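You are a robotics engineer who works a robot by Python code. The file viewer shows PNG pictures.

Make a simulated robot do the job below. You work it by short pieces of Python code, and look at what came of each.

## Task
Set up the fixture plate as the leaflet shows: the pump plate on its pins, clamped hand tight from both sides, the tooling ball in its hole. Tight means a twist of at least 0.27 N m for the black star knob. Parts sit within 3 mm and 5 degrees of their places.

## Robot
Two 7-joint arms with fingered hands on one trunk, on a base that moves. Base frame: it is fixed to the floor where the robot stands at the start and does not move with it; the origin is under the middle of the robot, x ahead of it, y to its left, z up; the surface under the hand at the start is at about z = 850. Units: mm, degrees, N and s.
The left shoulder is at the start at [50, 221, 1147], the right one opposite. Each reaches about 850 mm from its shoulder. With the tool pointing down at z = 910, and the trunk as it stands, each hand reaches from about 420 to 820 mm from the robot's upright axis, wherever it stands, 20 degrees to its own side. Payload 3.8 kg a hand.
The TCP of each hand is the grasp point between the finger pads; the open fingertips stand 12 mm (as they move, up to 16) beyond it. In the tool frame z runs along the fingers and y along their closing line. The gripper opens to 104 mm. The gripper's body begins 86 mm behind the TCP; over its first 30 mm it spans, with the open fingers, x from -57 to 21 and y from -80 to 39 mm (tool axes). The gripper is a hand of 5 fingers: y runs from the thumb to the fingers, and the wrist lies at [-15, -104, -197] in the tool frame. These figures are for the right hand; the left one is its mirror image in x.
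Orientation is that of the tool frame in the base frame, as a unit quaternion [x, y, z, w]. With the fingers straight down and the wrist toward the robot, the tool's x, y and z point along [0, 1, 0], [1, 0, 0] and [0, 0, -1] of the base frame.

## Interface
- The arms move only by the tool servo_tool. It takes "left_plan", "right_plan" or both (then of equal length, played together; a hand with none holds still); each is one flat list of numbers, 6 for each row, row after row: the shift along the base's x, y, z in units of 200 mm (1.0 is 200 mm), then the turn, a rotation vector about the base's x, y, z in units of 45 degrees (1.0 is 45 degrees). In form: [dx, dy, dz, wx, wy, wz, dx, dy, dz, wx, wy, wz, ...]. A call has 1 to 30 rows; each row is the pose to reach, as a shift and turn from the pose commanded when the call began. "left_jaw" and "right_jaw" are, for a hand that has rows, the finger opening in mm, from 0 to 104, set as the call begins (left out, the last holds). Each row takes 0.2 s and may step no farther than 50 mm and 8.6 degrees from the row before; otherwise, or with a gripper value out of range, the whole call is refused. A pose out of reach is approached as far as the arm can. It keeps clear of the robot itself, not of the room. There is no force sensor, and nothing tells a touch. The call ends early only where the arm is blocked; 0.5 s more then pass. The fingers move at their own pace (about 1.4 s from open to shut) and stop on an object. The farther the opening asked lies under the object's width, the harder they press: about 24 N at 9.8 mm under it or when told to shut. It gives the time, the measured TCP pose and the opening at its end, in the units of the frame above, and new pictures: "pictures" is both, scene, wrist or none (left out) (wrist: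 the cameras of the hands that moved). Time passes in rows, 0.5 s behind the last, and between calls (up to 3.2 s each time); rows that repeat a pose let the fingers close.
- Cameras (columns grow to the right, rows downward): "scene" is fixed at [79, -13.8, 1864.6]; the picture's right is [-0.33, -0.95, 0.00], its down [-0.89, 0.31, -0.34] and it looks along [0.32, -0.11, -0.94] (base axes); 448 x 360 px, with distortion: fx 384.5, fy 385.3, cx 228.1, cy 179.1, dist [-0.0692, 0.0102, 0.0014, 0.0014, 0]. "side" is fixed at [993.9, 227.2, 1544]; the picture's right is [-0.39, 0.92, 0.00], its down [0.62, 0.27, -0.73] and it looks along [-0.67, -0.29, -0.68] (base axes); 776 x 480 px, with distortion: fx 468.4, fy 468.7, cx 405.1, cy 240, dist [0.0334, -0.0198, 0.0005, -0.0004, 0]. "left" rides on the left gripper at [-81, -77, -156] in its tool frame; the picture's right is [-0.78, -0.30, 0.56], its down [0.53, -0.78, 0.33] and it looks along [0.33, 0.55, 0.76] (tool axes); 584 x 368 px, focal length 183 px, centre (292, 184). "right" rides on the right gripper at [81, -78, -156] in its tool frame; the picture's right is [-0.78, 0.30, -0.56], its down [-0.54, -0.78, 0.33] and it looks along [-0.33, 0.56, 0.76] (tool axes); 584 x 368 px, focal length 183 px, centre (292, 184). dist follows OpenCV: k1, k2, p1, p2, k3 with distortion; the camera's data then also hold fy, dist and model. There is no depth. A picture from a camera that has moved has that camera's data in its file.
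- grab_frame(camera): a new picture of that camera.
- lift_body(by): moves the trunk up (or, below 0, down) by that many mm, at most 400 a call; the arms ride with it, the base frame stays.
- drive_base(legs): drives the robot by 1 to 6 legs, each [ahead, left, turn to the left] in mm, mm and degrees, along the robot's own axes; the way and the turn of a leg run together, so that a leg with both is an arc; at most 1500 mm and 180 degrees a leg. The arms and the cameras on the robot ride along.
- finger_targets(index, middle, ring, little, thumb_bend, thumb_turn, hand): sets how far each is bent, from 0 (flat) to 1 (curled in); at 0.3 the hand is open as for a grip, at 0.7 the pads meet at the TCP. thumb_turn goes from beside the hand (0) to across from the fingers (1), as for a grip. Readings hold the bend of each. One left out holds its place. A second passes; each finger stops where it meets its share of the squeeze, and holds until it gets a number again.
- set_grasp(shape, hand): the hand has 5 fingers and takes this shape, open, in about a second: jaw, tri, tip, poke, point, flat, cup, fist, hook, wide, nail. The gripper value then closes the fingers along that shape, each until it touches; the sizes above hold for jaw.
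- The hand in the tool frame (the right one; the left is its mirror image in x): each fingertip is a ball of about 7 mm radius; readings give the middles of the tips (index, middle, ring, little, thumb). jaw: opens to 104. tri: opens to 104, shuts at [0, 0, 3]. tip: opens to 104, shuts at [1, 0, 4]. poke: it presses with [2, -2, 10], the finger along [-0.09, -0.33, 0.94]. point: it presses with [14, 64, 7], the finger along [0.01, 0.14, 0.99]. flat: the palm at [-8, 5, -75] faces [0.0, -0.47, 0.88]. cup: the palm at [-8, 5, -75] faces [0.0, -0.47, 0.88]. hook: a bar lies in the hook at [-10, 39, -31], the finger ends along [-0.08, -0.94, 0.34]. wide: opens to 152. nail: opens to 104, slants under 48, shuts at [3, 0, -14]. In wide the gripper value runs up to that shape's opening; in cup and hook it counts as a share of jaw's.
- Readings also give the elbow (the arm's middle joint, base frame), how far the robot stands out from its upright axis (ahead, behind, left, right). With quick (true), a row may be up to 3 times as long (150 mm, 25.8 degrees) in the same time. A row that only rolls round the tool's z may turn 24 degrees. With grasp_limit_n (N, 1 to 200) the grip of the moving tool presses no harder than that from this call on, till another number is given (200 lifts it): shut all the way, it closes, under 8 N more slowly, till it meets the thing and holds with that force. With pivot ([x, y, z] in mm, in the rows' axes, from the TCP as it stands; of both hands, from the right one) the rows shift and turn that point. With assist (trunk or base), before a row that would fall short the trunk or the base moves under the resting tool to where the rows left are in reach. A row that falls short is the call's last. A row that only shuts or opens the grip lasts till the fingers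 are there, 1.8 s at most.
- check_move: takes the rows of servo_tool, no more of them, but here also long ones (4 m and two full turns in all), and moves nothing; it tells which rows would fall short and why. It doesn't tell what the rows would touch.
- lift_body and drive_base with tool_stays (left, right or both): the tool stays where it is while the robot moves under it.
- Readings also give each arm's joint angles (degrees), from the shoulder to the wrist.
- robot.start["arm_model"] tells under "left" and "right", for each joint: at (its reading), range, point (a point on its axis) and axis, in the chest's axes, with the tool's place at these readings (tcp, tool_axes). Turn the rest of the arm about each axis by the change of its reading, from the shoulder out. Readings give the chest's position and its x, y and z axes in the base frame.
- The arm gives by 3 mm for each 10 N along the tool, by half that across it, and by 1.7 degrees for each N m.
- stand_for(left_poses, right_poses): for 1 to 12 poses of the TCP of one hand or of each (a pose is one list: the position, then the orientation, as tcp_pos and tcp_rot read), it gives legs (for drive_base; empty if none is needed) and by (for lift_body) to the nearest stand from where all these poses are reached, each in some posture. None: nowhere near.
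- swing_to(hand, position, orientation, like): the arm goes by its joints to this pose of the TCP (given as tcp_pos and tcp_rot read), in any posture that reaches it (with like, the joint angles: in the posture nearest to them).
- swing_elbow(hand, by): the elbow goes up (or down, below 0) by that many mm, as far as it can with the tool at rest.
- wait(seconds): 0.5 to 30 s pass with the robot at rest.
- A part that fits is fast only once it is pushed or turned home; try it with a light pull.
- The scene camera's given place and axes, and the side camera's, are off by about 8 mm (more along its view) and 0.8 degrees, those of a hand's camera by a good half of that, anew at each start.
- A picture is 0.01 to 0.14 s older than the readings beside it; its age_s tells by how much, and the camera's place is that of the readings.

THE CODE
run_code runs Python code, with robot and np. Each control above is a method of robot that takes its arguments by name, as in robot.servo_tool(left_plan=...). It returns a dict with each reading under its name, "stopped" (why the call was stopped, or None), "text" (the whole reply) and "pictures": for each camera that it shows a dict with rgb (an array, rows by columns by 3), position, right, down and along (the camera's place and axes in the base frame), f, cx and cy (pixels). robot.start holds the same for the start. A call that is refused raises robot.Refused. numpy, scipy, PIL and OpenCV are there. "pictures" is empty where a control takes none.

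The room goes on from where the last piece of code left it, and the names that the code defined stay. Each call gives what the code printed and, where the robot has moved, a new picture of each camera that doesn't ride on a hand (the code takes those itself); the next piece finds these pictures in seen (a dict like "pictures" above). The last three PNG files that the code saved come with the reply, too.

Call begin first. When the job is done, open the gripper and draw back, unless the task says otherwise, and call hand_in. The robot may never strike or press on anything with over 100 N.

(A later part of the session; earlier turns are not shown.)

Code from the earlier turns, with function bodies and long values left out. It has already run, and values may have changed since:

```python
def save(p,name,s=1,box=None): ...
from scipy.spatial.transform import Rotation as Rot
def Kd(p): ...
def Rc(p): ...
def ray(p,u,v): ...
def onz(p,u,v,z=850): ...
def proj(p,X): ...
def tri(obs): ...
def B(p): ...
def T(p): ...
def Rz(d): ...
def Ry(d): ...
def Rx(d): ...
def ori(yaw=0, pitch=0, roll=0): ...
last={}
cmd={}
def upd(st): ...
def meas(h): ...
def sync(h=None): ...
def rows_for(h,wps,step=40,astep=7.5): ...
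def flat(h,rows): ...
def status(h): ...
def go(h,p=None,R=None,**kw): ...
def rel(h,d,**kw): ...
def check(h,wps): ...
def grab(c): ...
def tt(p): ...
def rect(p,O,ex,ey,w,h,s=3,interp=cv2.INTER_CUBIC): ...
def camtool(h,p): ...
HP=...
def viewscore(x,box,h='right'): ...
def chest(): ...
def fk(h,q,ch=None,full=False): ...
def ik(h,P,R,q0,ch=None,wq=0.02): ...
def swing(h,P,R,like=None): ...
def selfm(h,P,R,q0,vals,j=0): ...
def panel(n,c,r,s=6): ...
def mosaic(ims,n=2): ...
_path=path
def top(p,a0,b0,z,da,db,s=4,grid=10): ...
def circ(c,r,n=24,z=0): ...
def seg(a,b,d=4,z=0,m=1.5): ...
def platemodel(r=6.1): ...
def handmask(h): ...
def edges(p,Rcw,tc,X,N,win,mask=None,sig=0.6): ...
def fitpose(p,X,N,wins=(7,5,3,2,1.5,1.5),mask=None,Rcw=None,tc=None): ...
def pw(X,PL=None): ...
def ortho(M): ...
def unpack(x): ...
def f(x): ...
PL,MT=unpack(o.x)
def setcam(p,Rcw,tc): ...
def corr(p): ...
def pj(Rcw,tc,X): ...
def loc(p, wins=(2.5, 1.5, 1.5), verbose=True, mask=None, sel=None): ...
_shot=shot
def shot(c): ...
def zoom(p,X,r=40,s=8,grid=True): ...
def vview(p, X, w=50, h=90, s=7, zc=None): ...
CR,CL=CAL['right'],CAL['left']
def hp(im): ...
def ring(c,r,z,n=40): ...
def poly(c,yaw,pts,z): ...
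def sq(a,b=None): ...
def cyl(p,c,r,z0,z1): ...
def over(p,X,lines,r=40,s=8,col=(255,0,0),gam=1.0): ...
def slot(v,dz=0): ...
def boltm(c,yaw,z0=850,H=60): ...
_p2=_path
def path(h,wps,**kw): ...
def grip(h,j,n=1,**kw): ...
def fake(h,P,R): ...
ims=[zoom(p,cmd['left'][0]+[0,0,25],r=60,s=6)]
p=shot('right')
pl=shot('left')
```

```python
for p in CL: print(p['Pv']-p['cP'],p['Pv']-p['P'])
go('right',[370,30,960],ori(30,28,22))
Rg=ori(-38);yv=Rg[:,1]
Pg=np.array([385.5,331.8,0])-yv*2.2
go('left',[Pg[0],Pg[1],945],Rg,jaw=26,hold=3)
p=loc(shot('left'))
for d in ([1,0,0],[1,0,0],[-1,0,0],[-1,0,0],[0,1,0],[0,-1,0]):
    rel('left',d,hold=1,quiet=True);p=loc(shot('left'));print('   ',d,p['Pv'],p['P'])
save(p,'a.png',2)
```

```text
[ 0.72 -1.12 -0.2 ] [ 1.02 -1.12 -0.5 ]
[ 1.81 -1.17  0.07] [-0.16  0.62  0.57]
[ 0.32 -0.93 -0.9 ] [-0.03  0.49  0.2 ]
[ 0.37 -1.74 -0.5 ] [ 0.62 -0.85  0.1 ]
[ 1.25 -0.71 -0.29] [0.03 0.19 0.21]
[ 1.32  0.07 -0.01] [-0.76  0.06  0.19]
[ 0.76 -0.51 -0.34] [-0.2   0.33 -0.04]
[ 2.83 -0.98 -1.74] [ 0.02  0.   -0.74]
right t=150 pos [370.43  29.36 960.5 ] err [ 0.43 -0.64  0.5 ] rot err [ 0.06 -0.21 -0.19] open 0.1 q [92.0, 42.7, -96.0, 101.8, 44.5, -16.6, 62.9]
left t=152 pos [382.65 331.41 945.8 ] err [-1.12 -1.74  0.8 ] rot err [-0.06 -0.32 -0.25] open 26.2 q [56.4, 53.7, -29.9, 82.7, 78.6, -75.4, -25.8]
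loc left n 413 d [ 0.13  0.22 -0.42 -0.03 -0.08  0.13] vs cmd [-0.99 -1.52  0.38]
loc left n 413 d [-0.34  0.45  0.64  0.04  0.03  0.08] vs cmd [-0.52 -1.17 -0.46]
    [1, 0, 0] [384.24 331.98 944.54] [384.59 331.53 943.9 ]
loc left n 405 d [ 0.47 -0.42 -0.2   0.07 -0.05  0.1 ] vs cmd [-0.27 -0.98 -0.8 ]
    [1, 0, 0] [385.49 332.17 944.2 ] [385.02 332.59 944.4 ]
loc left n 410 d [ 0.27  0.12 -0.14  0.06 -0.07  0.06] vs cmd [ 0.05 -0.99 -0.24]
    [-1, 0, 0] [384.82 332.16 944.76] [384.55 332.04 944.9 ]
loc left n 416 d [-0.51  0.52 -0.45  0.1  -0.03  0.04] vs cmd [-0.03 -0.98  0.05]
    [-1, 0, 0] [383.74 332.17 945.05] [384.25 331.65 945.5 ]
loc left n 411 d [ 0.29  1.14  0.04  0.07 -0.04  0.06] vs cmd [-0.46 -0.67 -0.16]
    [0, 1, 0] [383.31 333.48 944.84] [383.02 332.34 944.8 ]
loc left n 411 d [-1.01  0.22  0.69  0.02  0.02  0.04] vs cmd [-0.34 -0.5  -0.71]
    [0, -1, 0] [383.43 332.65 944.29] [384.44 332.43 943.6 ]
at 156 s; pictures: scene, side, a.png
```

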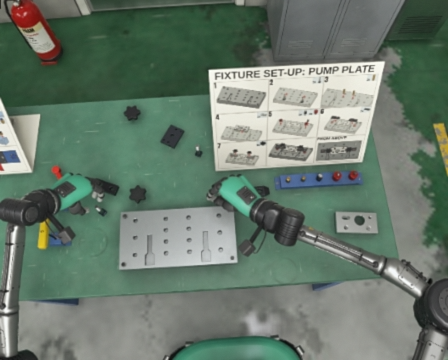

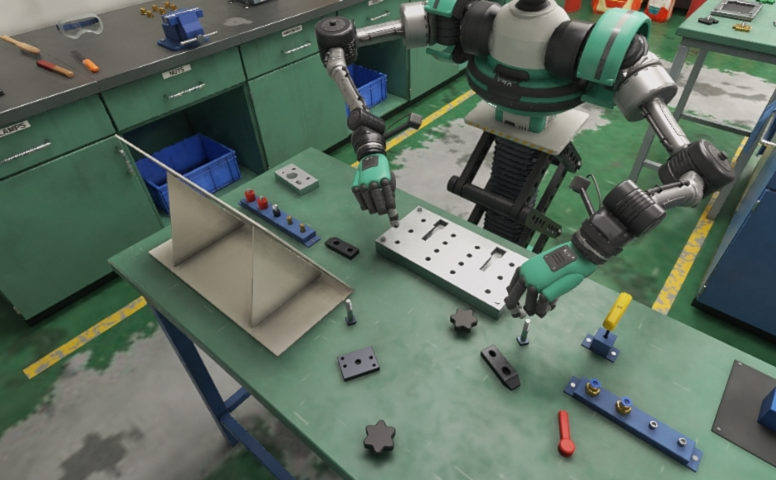

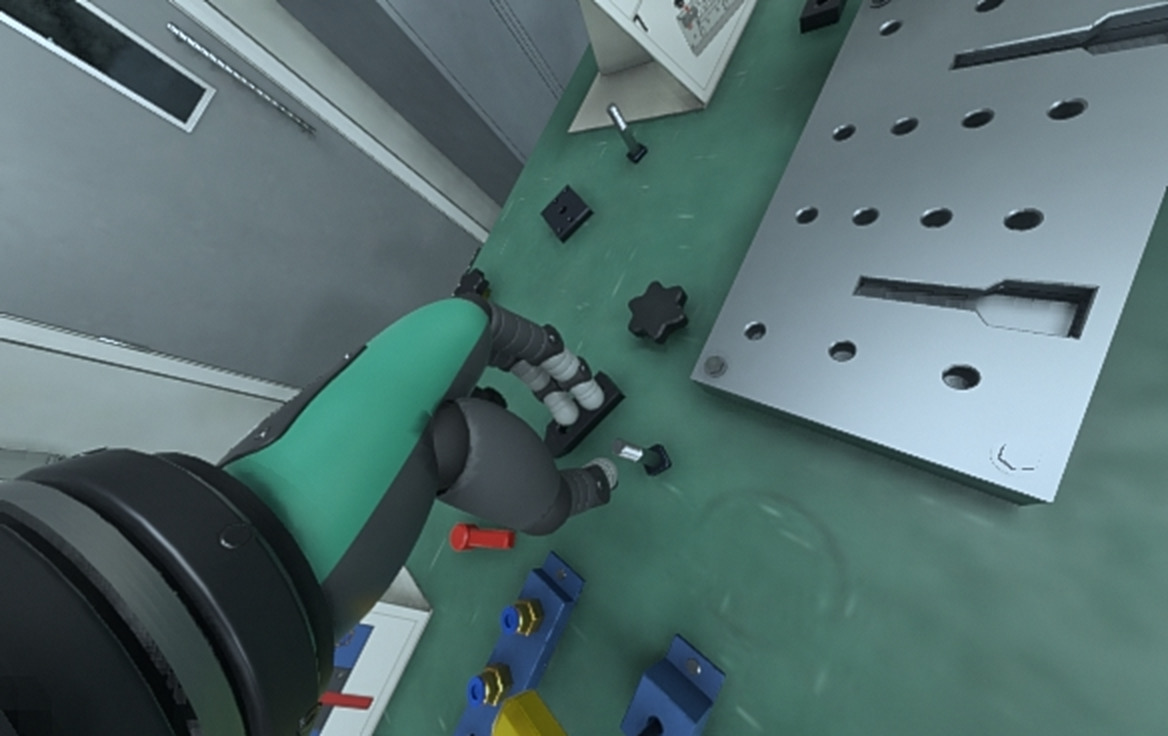

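```python
def settle(h,P,R=None,tol=0.35,it=4,vis=True,move=True,axes=(1,1,1),**kw):
    P=np.array(P,float)
    for i in range(it+1):
        p=shot(h)
        if vis: loc(p,verbose=False,**kw)
        else: p['Pv'],p['Rv']=p['P'],p['R']
        e=(P-p['Pv'])*np.array(axes)
        rv=np.zeros(3) if R is None else Rot.from_matrix(R@p['Rv'].T).as_rotvec()
        if (np.linalg.norm(e)<tol and np.degrees(np.linalg.norm(rv))<0.45) or i==it: break
        assert np.linalg.norm(e)<8,e
        go(h,cmd[h][0]+e*0.8,Rot.from_rotvec(rv*0.7).as_matrix()@cmd[h][1],hold=2,quiet=True)
    print('settled',h,p['Pv'],'e',e,'rot',np.degrees(rv),'it',i);return p
go('left',[Pg[0]+.4,Pg[1]+.6,902],step=10,hold=2)
p=settle('left',[Pg[0],Pg[1],902],Rg)
pr=loc(shot('right'))
def tipsw(p,P=None,R=None): 
    return (p.get('Pv',p['P']) if P is None else P)+p['tips']@(p.get('Rv',p['R']) if R is None else R).T
def balls(p,cs,r=7):
    out=[]
    for c in cs:
        d=c-p['position'];d/=np.linalg.norm(d);e1=np.cross(d,[0,0,1.]);e1/=np.linalg.norm(e1);e2=np.cross(d,e1);t=np.linspace(0,2*np.pi,30)
        out.append(c+r*(np.cos(t)[:,None]*e1+np.sin(t)[:,None]*e2))
    return out
tw=tipsw(p)[[0,1,4]];print(tw,p['tips'])
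bolt1=np.array([385.5,331.8])
save(mosaic([over(q,[*bolt1,890],lambda q:boltm(bolt1,-38)(q)+balls(q,tw),r=40,s=9,gam=0.7) for q in(p,pr)]),'a.png')
```

```text
left t=157 pos [384.32 332.5  901.4 ] err [ 0.15 -1.26 -0.6 ] rot err [-0.22  0.13 -0.14] open 26.2 q [52.4, 52.6, -30.4, 80.8, 77.7, -71.4, -28.3]
settled left [383.45 332.77 901.93] e [0.31 0.38 0.07] rot [ 0.18 -0.15  0.04] it 4
loc right n 492 d [ 0.8   0.78  0.68 -0.02 -0.01  0.04] vs cmd [1.21 0.56 0.98]
[[394.66 313.18 897.36]
 [405.13 327.86 898.09]
 [366.99 346.14 899.33]] [[ -8.5  20.9   4.6]
 [  9.5  20.1   3.8]
 [ 24.7  -6.7 -55. ]
 [ 35.6  -7.7 -62. ]
 [  0.4 -21.2   2.6]]
at 160 s; pictures: scene, side, a.png
```

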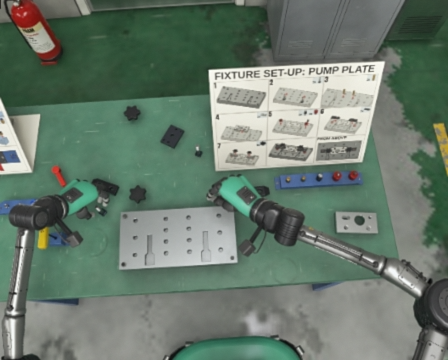

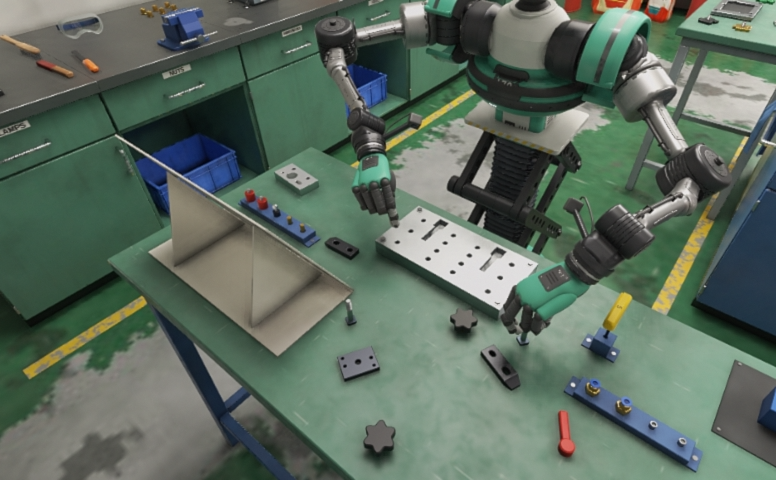

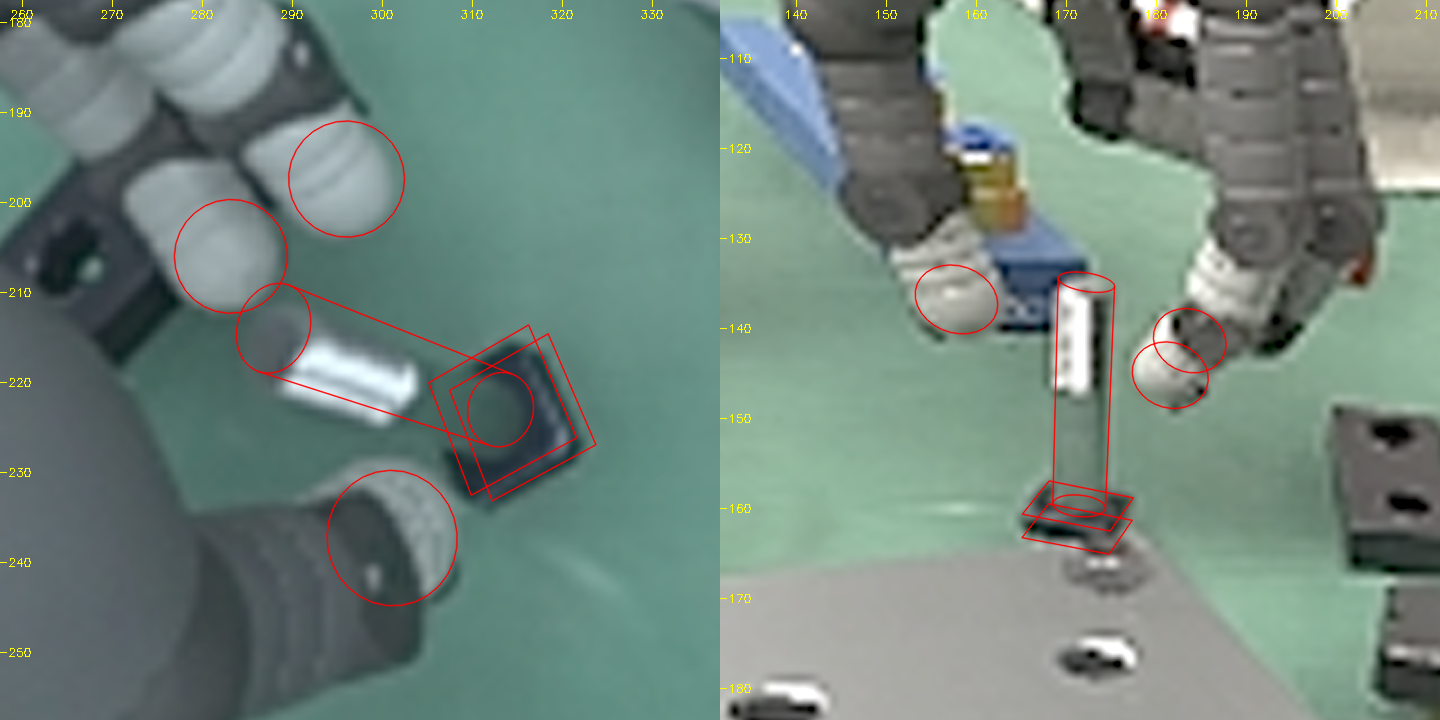

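```python
def bearing(p,c,r,z0,z1,win=3.5):
    c=np.array(c[:2],float);d=c-p['position'][:2];d/=np.linalg.norm(d);ex=np.array([d[1],-d[0],0]);w=r+win+2;s=10
    im=np.sqrt(rect(p,[c[0]-ex[0]*w,c[1]-ex[1]*w,z1],ex,[0,0,-1],2*w,z1-z0,s).astype(float)+10)
    g=np.sqrt(((im[:,6:]-im[:,:-6])**2).sum(2)).mean(0);x=(np.arange(len(g))+3)/s-w
    sh=np.arange(-win,win,0.05);sc=np.sqrt(np.interp(sh-r,x,g))+np.sqrt(np.interp(sh+r,x,g))
    k=sc.argmax();return ex[:2],ex[:2]@c+sh[k],sh[k]
def axisfit(views,c,r,z0,z1,win=3.5,w=None):
    A=[];b=[]
    for p in views:
        e,v,s=bearing(p,c,r,z0,z1,win);A.append(e);b.append(v)
    A=np.array(A);b=np.array(b);w=np.array([200/np.linalg.norm(p['position']-[c[0],c[1],z0]) for p in views])**2
    x=np.linalg.lstsq(np.vstack([A*w[:,None],0.02*np.eye(2)]),np.r_[b*w,0.02*np.array(c[:2])],rcond=None)[0]
    print('axis',x,'res',A@x-b);return x
bolt1=axisfit([p,pr,CR[2],CR[5],CR[3],CR[6],CR[4],CL[2]],bolt1,5,864,882)
save(mosaic([over(q,[*bolt1,885],boltm(bolt1,-38),r=32,s=8,gam=0.7) for q in(p,pr,CR[2],CR[5],CL[2],CR[6])],3),'a.png')
```

```text
axis [386.08 333.68] res [ 0.01  0.12 -0.1  -0.03 -0.1   0.11  0.27 -0.1 ]
at 160 s; pictures: a.png
```

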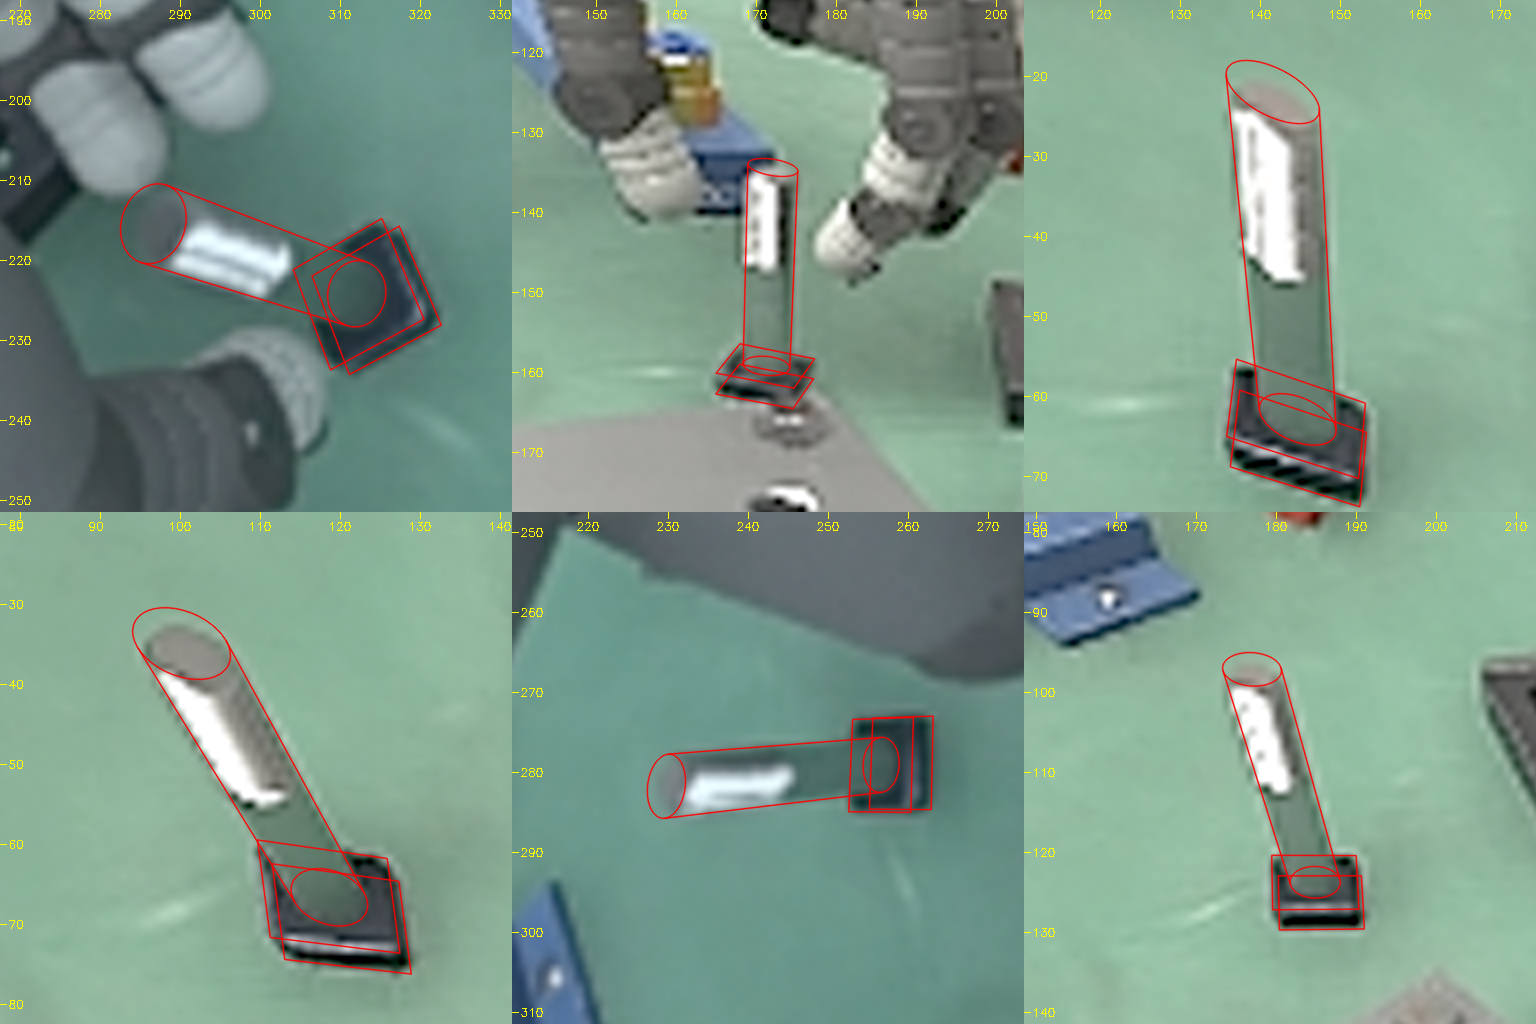

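```python
Pg=np.array([*bolt1,901])-Rg[:,1]*2.2-Rg[:,0]*0.3
p=settle('left',Pg,Rg)
grip('left',14,2)
grip('left',0,4,grasp_limit_n=7)
p=loc(shot('left'));pr=loc(shot('right'))
ims=[over(q,[*bolt1,885],boltm(bolt1,-38,H=59),r=36,s=8,gam=0.7) for q in(p,pr)]
save(mosaic(ims),'a.png')
```

```text
settled left [384.41 334.82 900.94] e [-0.25 -0.02  0.06] rot [ 0.33 -0.36  0.08] it 4
left jaw 14 open 13.6 tips [[-9.6, 14.0, 4.3], [9.4, 14.1, 3.8], [24.7, -6.7, -55.0], [35.6, -7.7, -62.0], [-0.1, -13.8, 2.2]] [0.65, 0.64, 0.95, 0.96, 0.65, 1.0]
left jaw 0 open 0.2 tips [[-9.1, 8.5, 4.9], [8.5, 6.5, 4.0], [24.2, -7.3, -62.2], [35.9, -8.1, -67.1], [-0.1, -7.8, 2.7]] [0.68, 0.7, 1.0, 1.0, 0.69, 1.0]
loc left n 297 d [-0.12  0.17  0.9  -0.13 -0.01  0.08] vs cmd [-0.63 -0.2  -0.81]
loc right n 494 d [ 0.75  0.82  0.69 -0.03 -0.01  0.05] vs cmd [1.27 0.62 0.99]
at 166 s; pictures: scene, side, a.png
```

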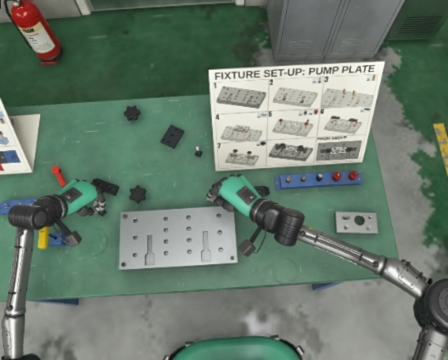

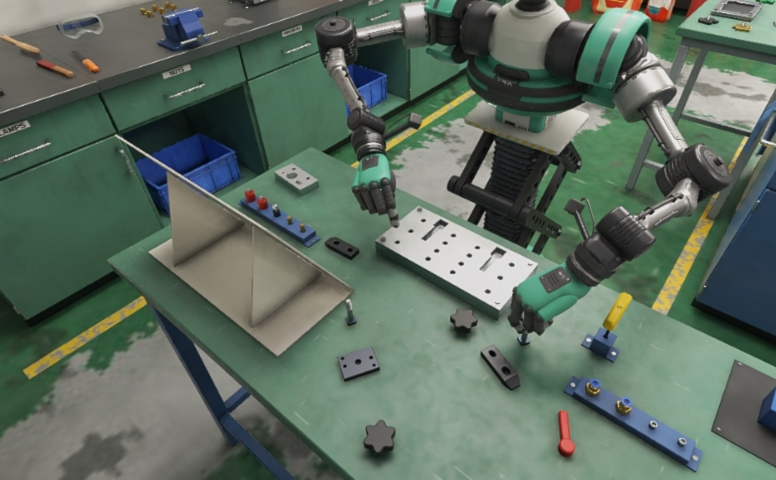

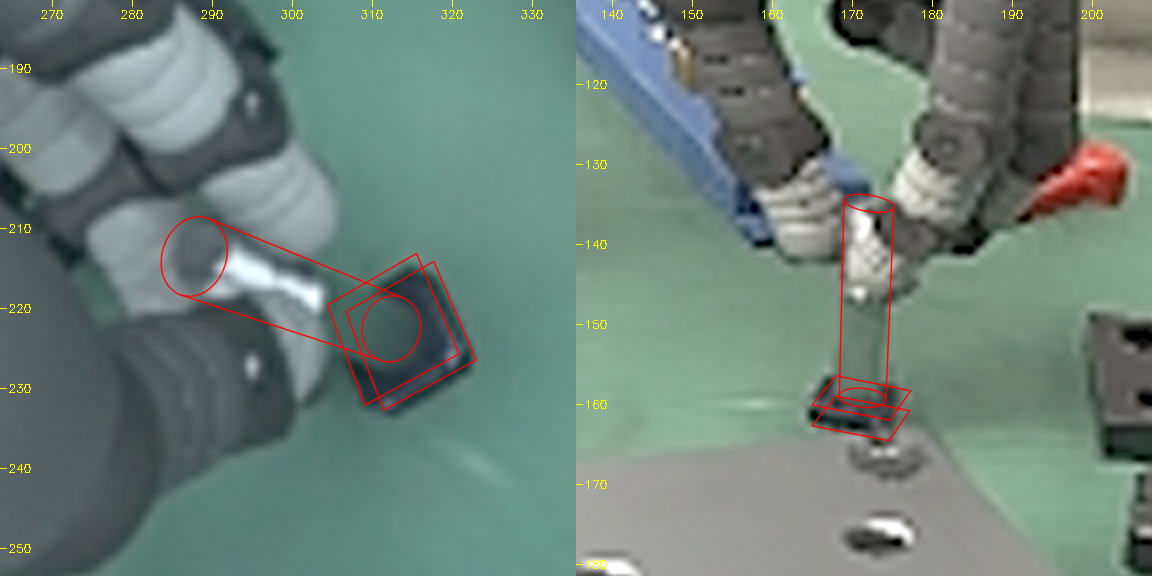

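```python
def heldframe(p,Xw,Rw=np.eye(3)): # object pose in the tool frame
    return p['Rv'].T@(np.array(Xw,float)-p['Pv']),p['Rv'].T@Rw
def xf(lines,Xw,Rw): return [L@Rw.T+Xw for L in lines]
def cyl3(p,X,Rw,r,z0,z1):
    q=dict(position=Rw.T@(p['position']-X));return xf(cyl(q,np.zeros(2),r,z0,z1),X,Rw)
def boltw(X,Rw): return lambda p: cyl3(p,X,Rw,5,6,59)+xf([poly((0,0),0,sq(17),0),poly((0,0),0,sq(17),6)],X,Rw)
H=heldframe(p,[*bolt1,850],Rz(-38));print(H)
def held(p,H): return p['Pv']+p['Rv']@H[0],p['Rv']@H[1]
rel('left',[0,0,12],step=4,hold=1)
p=loc(shot('left'));pr=loc(shot('right'));print(p['tips'],last['left_opening'])
X,Rw=held(p,H)
save(mosaic([over(q,X+[0,0,30],boltw(X,Rw),r=36,s=8,gam=0.7) for q in(p,pr)]),'a.png')
```

```text
(array([ 0.98,  2.71, 50.89]), array([[ 0.  ,  1.  , -0.01],
       [ 1.  , -0.  , -0.  ],
       [-0.  , -0.01, -1.  ]]))
left t=167 pos [385.46 333.64 912.9 ] err [ 1.14 -1.48 -0.81] rot err [-0.17  0.11 -0.18] open 0.7 q [53.8, 52.6, -30.1, 80.7, 78.0, -73.1, -27.9]
loc left n 323 d [-0.8   0.73  0.63 -0.08  0.    0.07] vs cmd [ 0.35 -0.75 -0.18]
loc right n 493 d [ 0.77  0.8   0.72 -0.02 -0.    0.05] vs cmd [1.29 0.6  0.92]
[[ -9.7   7.2   4.1]
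 [  9.5   4.8   2.5]
 [ 25.5  -4.6 -66. ]
 [ 36.9  -5.9 -69.7]
 [  0.9  -6.9   2.7]] 0.7
at 167 s; pictures: scene, side, a.png
```

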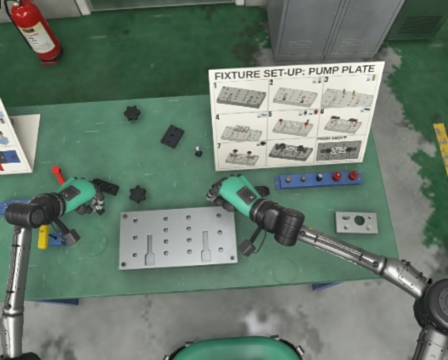

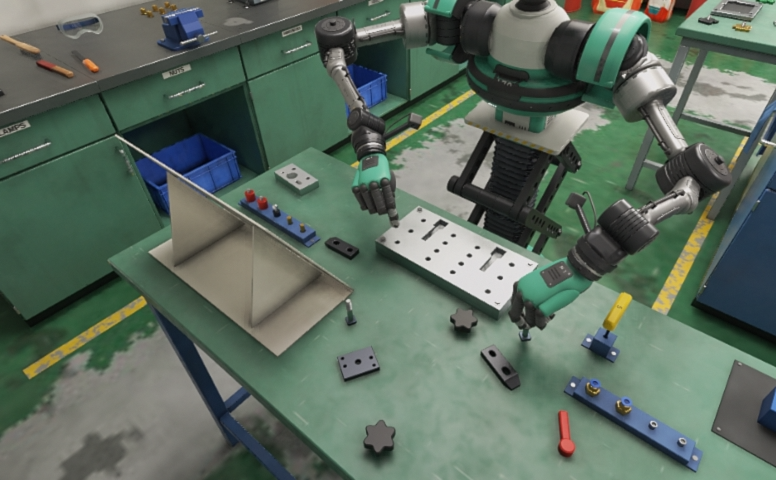

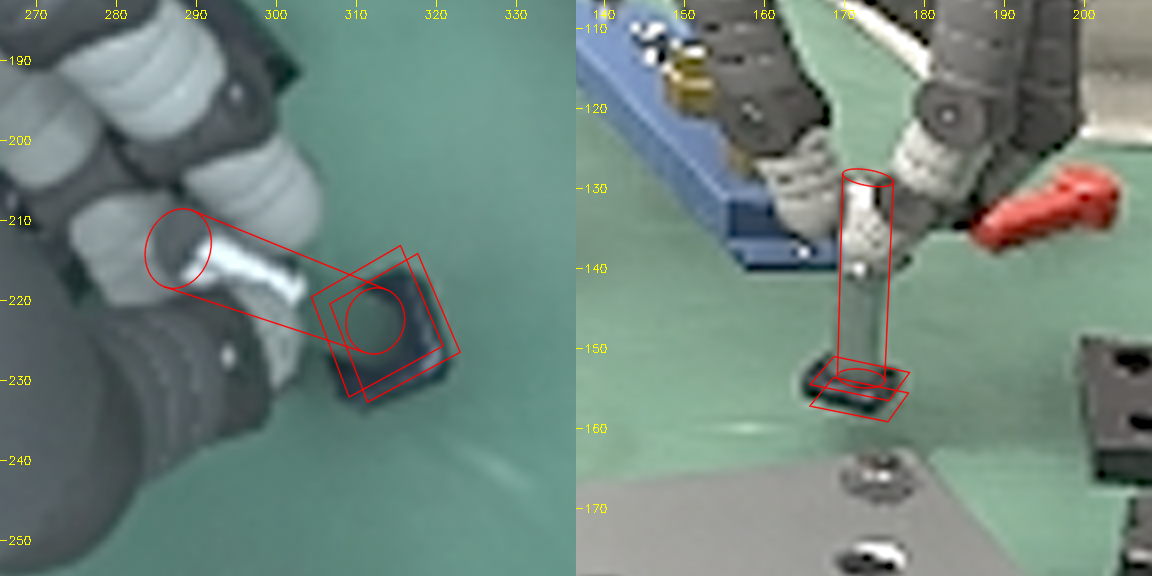

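```python
rel('left',[0,0,-12],step=4,hold=1);print(last['left_fingertips'])
grip('left',14,3);grip('left',26,2)
rel('left',[0,0,35],step=12)
upd(robot.set_grasp(shape='tip',hand='left'))
grip('left',26,2)
p=loc(shot('left'));pr=loc(shot('right'))
bolt1=axisfit([p,pr],bolt1,5,864,882)
save(mosaic([over(q,[*bolt1,885],boltm(bolt1,-38,H=59),r=30,s=10,gam=0.7) for q in(p,pr)]),'a.png')
```

```text
left t=168 pos [385.03 334.04 902.1 ] err [ 0.72 -1.08  0.39] rot err [-0.17  0.11 -0.18] open 0.0 q [53.5, 53.5, -31.9, 80.7, 79.1, -71.0, -28.2]
[[-9.1, 8.7, 4.9], [8.2, 3.4, 2.5], [24.9, -4.9, -65.3], [36.9, -5.9, -69.7], [-0.1, -6.7, 3.3]]
left jaw 14 open 15.5 tips [[-7.7, 13.7, 4.0], [7.6, 14.6, 3.9], [24.2, -6.1, -55.6], [35.5, -8.4, -62.6], [0.0, -15.1, 2.7]] [0.65, 0.64, 0.95, 0.96, 0.64, 1.0]
left jaw 26 open 25.3 tips [[-9.0, 20.4, 4.2], [8.1, 20.1, 3.3], [24.2, -6.1, -55.6], [35.5, -8.4, -62.6], [-0.4, -20.8, 2.9]] [0.6, 0.6, 0.95, 0.96, 0.6, 1.0]
left t=172 pos [384.3  334.46 936.1 ] err [-0.02 -0.66 -0.61] rot err [-0.17  0.11 -0.18] open 25.3 q [57.0, 53.7, -31.2, 81.1, 79.3, -75.0, -26.7]
left jaw 26 open 27.3 tips [[-0.7, 15.5, 2.5], [9.4, -4.1, -47.7], [24.2, -6.1, -55.6], [35.5, -8.4, -62.6], [0.5, -20.6, 2.5]] [0.63, 0.94, 0.96, 0.97, 0.59, 1.0]
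loc left n 380 d [-0.05  0.99 -0.16 -0.02 -0.05  0.08] vs cmd [ 0.03  0.36 -0.97]
loc right n 489 d [ 0.8   0.78  0.61 -0.01 -0.02  0.04] vs cmd [1.21 0.55 0.91]
axis [382.67 329.79] res [-0.01  0.04]
at 175 s; pictures: scene, side, a.png
```

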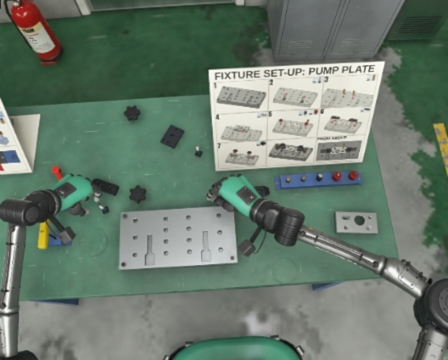

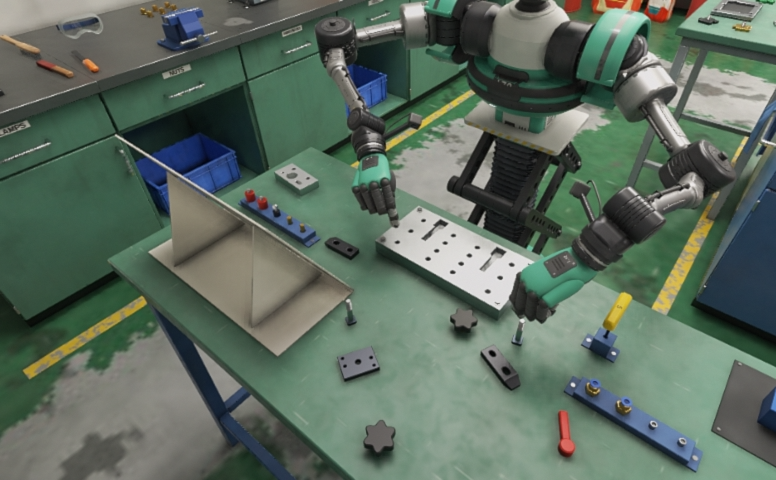

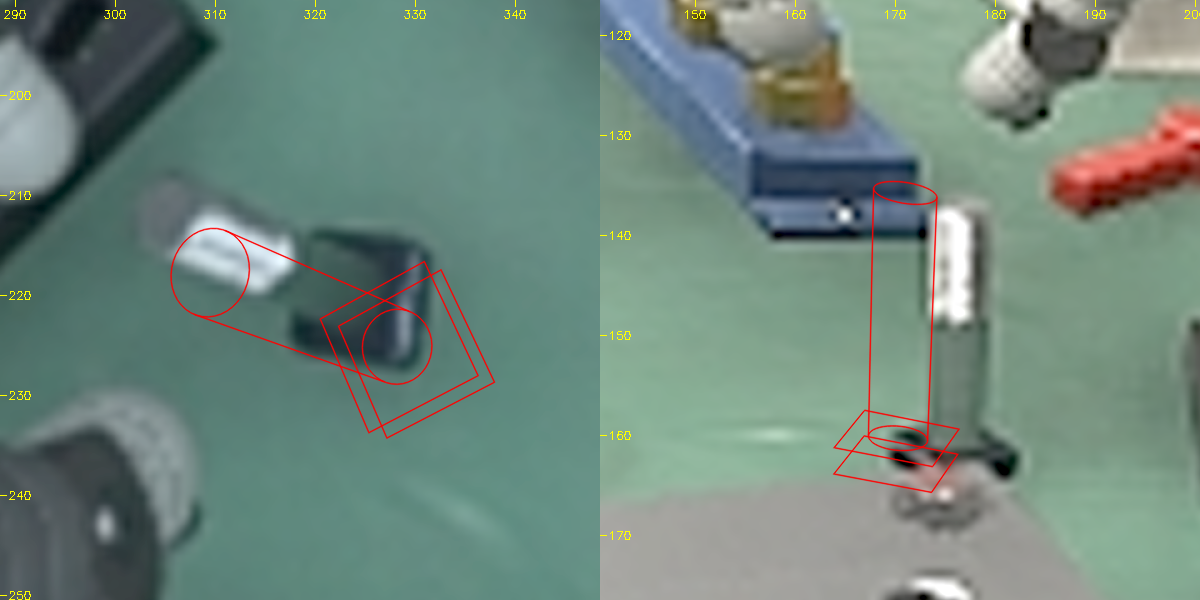

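```python
X,e=tri([(p,306,211.5),(pr,176.3,137)]);print(X,e)
bolt1=axisfit([p,pr],X,5,866,882)
bolt1=axisfit([p,pr],bolt1,5,866,882)
save(np.hstack([(255*(top(p,*bolt1,856,50,50,12)/255.)**0.6).astype('u1'),over(p,[*bolt1,875],boltm(bolt1,-70,H=59),r=25,s=12,gam=0.6)]),'a.png')
print(last['left_fingertips'])
```

```text
[390.17 325.32 908.76] [0.3, 0.3]
axis [391.95 326.21] res [ 0.   -0.02]
axis [391.82 325.9 ] res [-0.  0.]
[[-0.7, 15.5, 2.5], [9.4, -4.1, -47.7], [24.2, -6.1, -55.6], [35.5, -8.4, -62.6], [0.5, -20.6, 2.5]]
at 175 s; pictures: a.png
```

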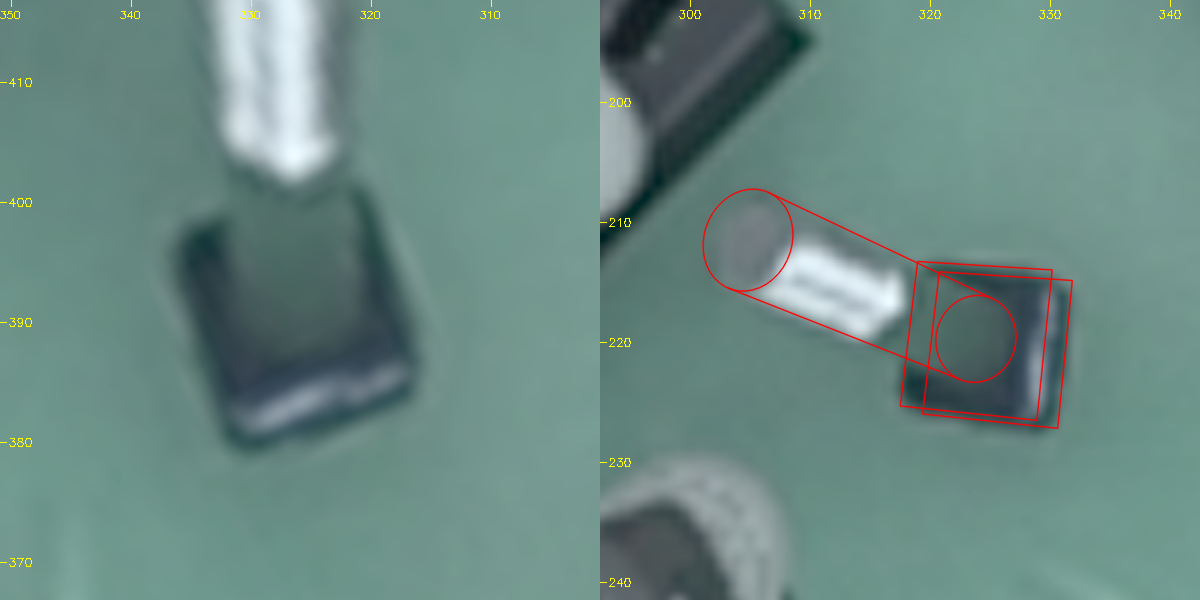

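```python
Rg=ori(18)
go('left',[391.8,325.9,940],Rg,jaw=36,hold=2)
grip('left',24,3)
p=settle('left',[391.8,325.9,935],Rg)
bolt1=axisfit([p,pr]+[q for q in []],bolt1,5,866,882)
print(p['tips'])
rel('left',[0,0,-33],step=10,hold=2)
p2=settle('left',[*bolt1,902],Rg);pr=loc(shot('right'))
tw=tipsw(p2)[[0,4]];print(tw)
save(mosaic([over(q,[*bolt1,890],lambda q:boltm(bolt1,18,H=59)(q)+balls(q,tw),r=32,s=8,gam=0.7) for q in(p,p2,pr)],3),'a.png')
```

```text
left t=178 pos [391.82 324.93 939.6 ] err [ 0.02 -0.97 -0.4 ] rot err [-0.26 -0.25  0.09] open 36.2 q [55.9, 51.6, -35.9, 97.4, 40.0, -83.6, 44.3]
left jaw 24 open 22.9 tips [[0.4, 19.2, 3.7], [8.6, -4.0, -46.9], [24.7, -7.0, -55.0], [37.1, -7.3, -61.5], [0.2, -20.4, 3.1]] [0.6, 0.93, 0.95, 0.96, 0.61, 1.0]
settled left [392.   325.89 935.3 ] e [-0.2   0.01 -0.3 ] rot [-0.08 -0.05 -0.04] it 4
axis [391.63 322.94] res [-0.1   1.02]
[[  0.4  19.2   3.7]
 [  8.6  -4.  -46.9]
 [ 24.7  -7.  -55. ]
 [ 37.1  -7.3 -61.5]
 [  0.2 -20.4   3.1]]
left t=183 pos [391.58 325.79 903.7 ] err [ 0.37 -0.78  1.36] rot err [0.08 0.12 0.01] open 22.9 q [53.0, 51.9, -38.2, 96.3, 38.3, -79.1, 45.8]
settled left [391.16 322.84 901.36] e [0.48 0.1  0.64] rot [-0.16 -0.15 -0.01] it 4
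loc right n 496 d [ 0.8   0.81  0.64 -0.02 -0.02  0.03] vs cmd [1.22 0.58 0.94]
[[409.28 329.17 897.63]
 [371.69 316.73 898.3 ]]
at 186 s; pictures: scene, side, a.png
```

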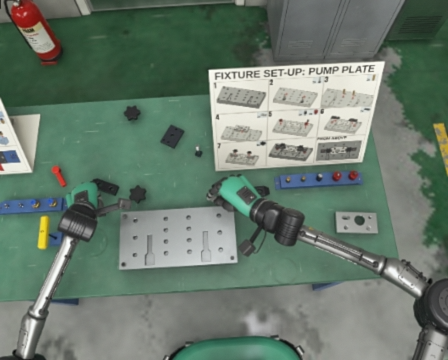

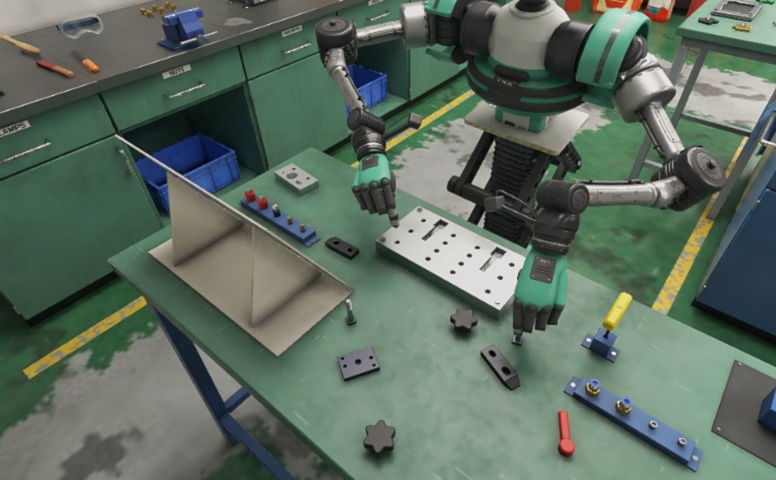

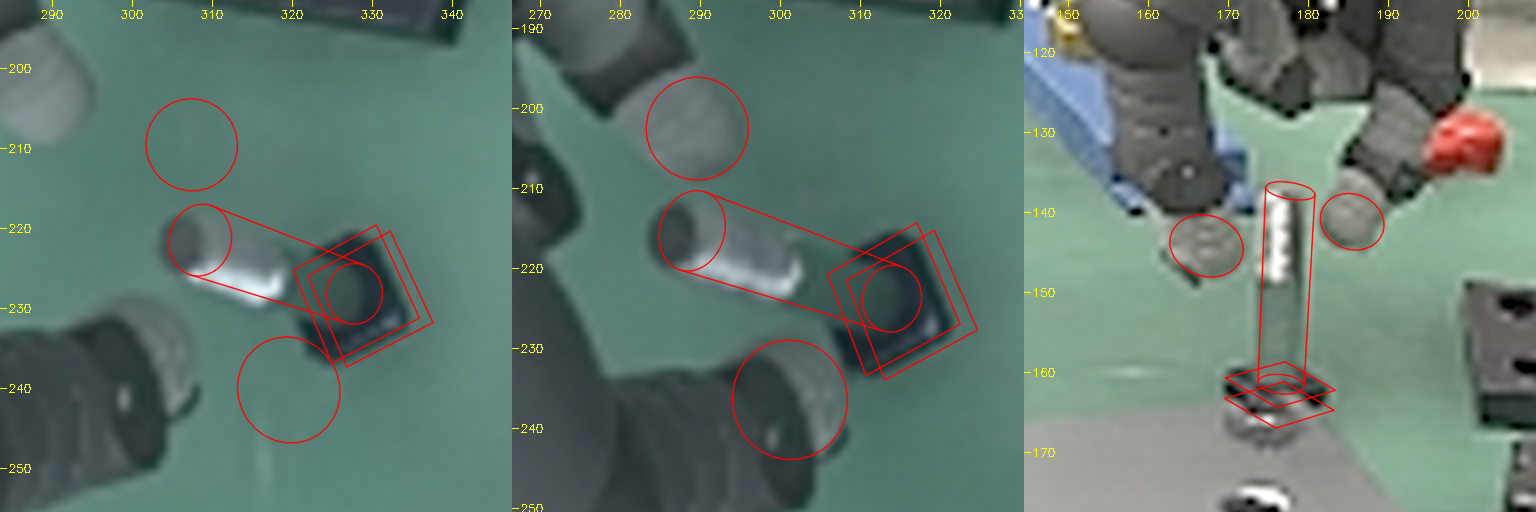

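```python
LOG=[]
def shot(c):
    p=corr(_shot(c));p['t']=last['clock'];LOG.append(p);return p
A=[];b=[]
for q in(p,p2,pr):
    e,v,s=bearing(q,[391,325.7],5,866,882);A.append(e);b.append(v);print(e,s)
A.append([0,1]);b.append(325.8)
bolt1=np.linalg.lstsq(np.array(A),np.array(b),rcond=None)[0];print(bolt1)
p3=settle('left',np.array([*bolt1,902])+Rg[:,1]*0.5,Rg,tol=0.45);pr=loc(shot('right'))
tw=tipsw(p3)[[0,4]];print(tw)
save(mosaic([over(q,[*bolt1,890],lambda q:boltm(bolt1,18,H=59)(q)+balls(q,tw),r=32,s=8,gam=0.7) for q in(p,p3,pr)],3),'a.png')
```

```text
[ 0.91 -0.42] 1.8999999999999808
[ 0.91 -0.41] 0.2999999999999865
[ 0.92 -0.4 ] 0.6999999999999851
[392.1  325.79]
settled left [392.47 325.89 901.75] e [0.1  0.05 0.25] rot [-0.06 -0.18 -0.09] it 4
loc right n 494 d [ 0.74  0.78  0.6  -0.02 -0.01  0.04] vs cmd [1.25 0.58 0.9 ]
[[410.59 332.24 898.  ]
 [373.01 319.75 898.71]]
at 189 s; pictures: scene, side, a.png
```

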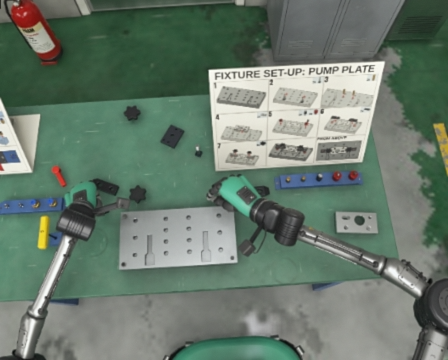

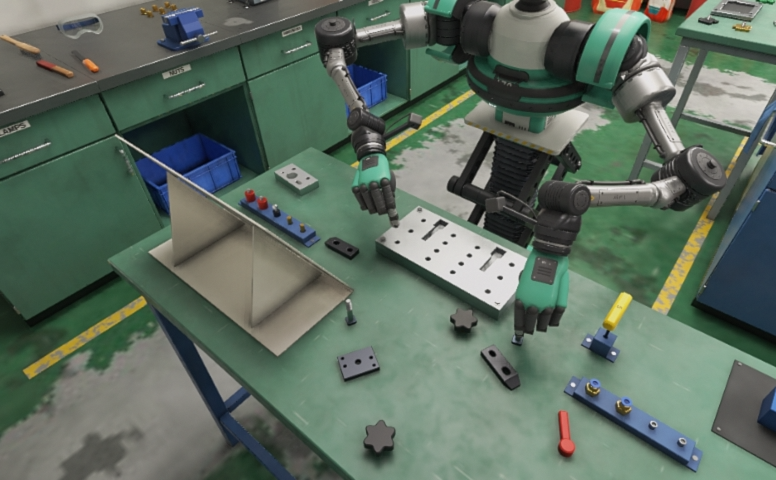

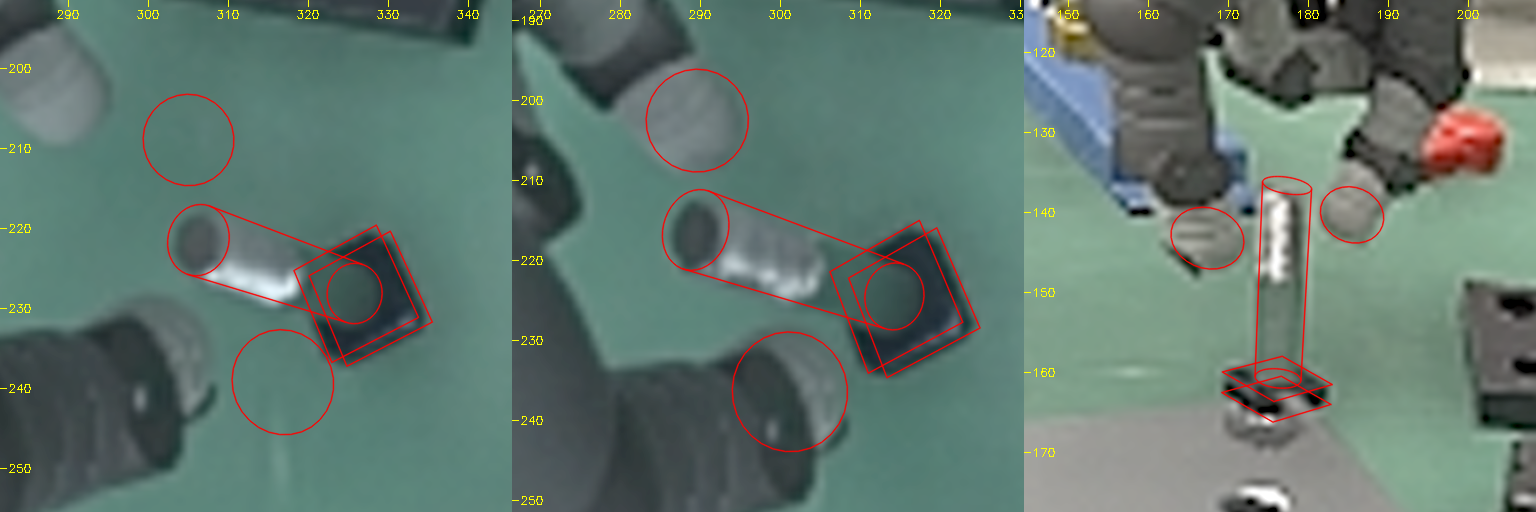

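```python
bolt1=np.array([391.7,325.8])
grip('left',15,2)
grip('left',0,5,grasp_limit_n=7)
p=loc(shot('left'));pr=loc(shot('right'))
H=heldframe(p,[*bolt1,850],Rz(18));print(H[0])
ims=[over(q,[*bolt1,885],boltm(bolt1,18,H=59),r=32,s=8,gam=0.7) for q in(p,pr)]
rel('left',[0,0,10],step=4,hold=3)
p=loc(shot('left'));pr=loc(shot('right'));print(p['tips'],last['left_opening'])
X,Rw=held(p,H)
save(mosaic(ims+[over(q,X+[0,0,30],boltw(X,Rw),r=32,s=8,gam=0.7) for q in(p,pr)]),'a.png')
```

```text
left jaw 15 open 13.6 tips [[-1.2, 14.6, 4.4], [8.6, -4.0, -46.9], [24.4, -7.5, -56.1], [35.9, -7.5, -62.4], [-0.2, -15.4, 3.2]] [0.64, 0.93, 0.95, 0.96, 0.64, 1.0]
left jaw 0 open 5.0 tips [[-0.3, 9.5, 3.8], [8.5, -2.6, -56.0], [24.9, -4.9, -63.8], [36.2, -6.3, -69.1], [0.4, -9.9, 4.0]] [0.67, 0.99, 1.0, 1.0, 0.68, 1.0]
loc left n 116 d [ 0.64 -0.2   0.32 -0.05 -0.02 -0.01] vs cmd [ 0.86 -0.42 -0.69]
loc right n 496 d [ 0.73  0.81  0.61 -0.03 -0.01  0.03] vs cmd [1.24 0.61 0.91]
[ 0.07 -0.69 51.82]
left t=193 pos [390.76 326.5  912.  ] err [-0.93  0.19 -0.51] rot err [0.15 0.04 0.3 ] open 5.0 q [53.8, 51.8, -37.7, 96.5, 38.8, -80.3, 45.3]
loc left n 122 d [ 1.52 -0.25  0.1  -0.03 -0.04  0.01] vs cmd [ 0.59 -0.06 -0.41]
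loc right n 492 d [ 0.74  0.79  0.61 -0.01 -0.02  0.04] vs cmd [1.25 0.59 0.91]
[[ -0.3   9.5   3.8]
 [  7.9  -1.7 -57.6]
 [ 24.9  -5.2 -65.4]
 [ 37.   -5.9 -70.8]
 [  0.4  -9.9   4. ]] 5.0
at 193 s; pictures: scene, side, a.png
```

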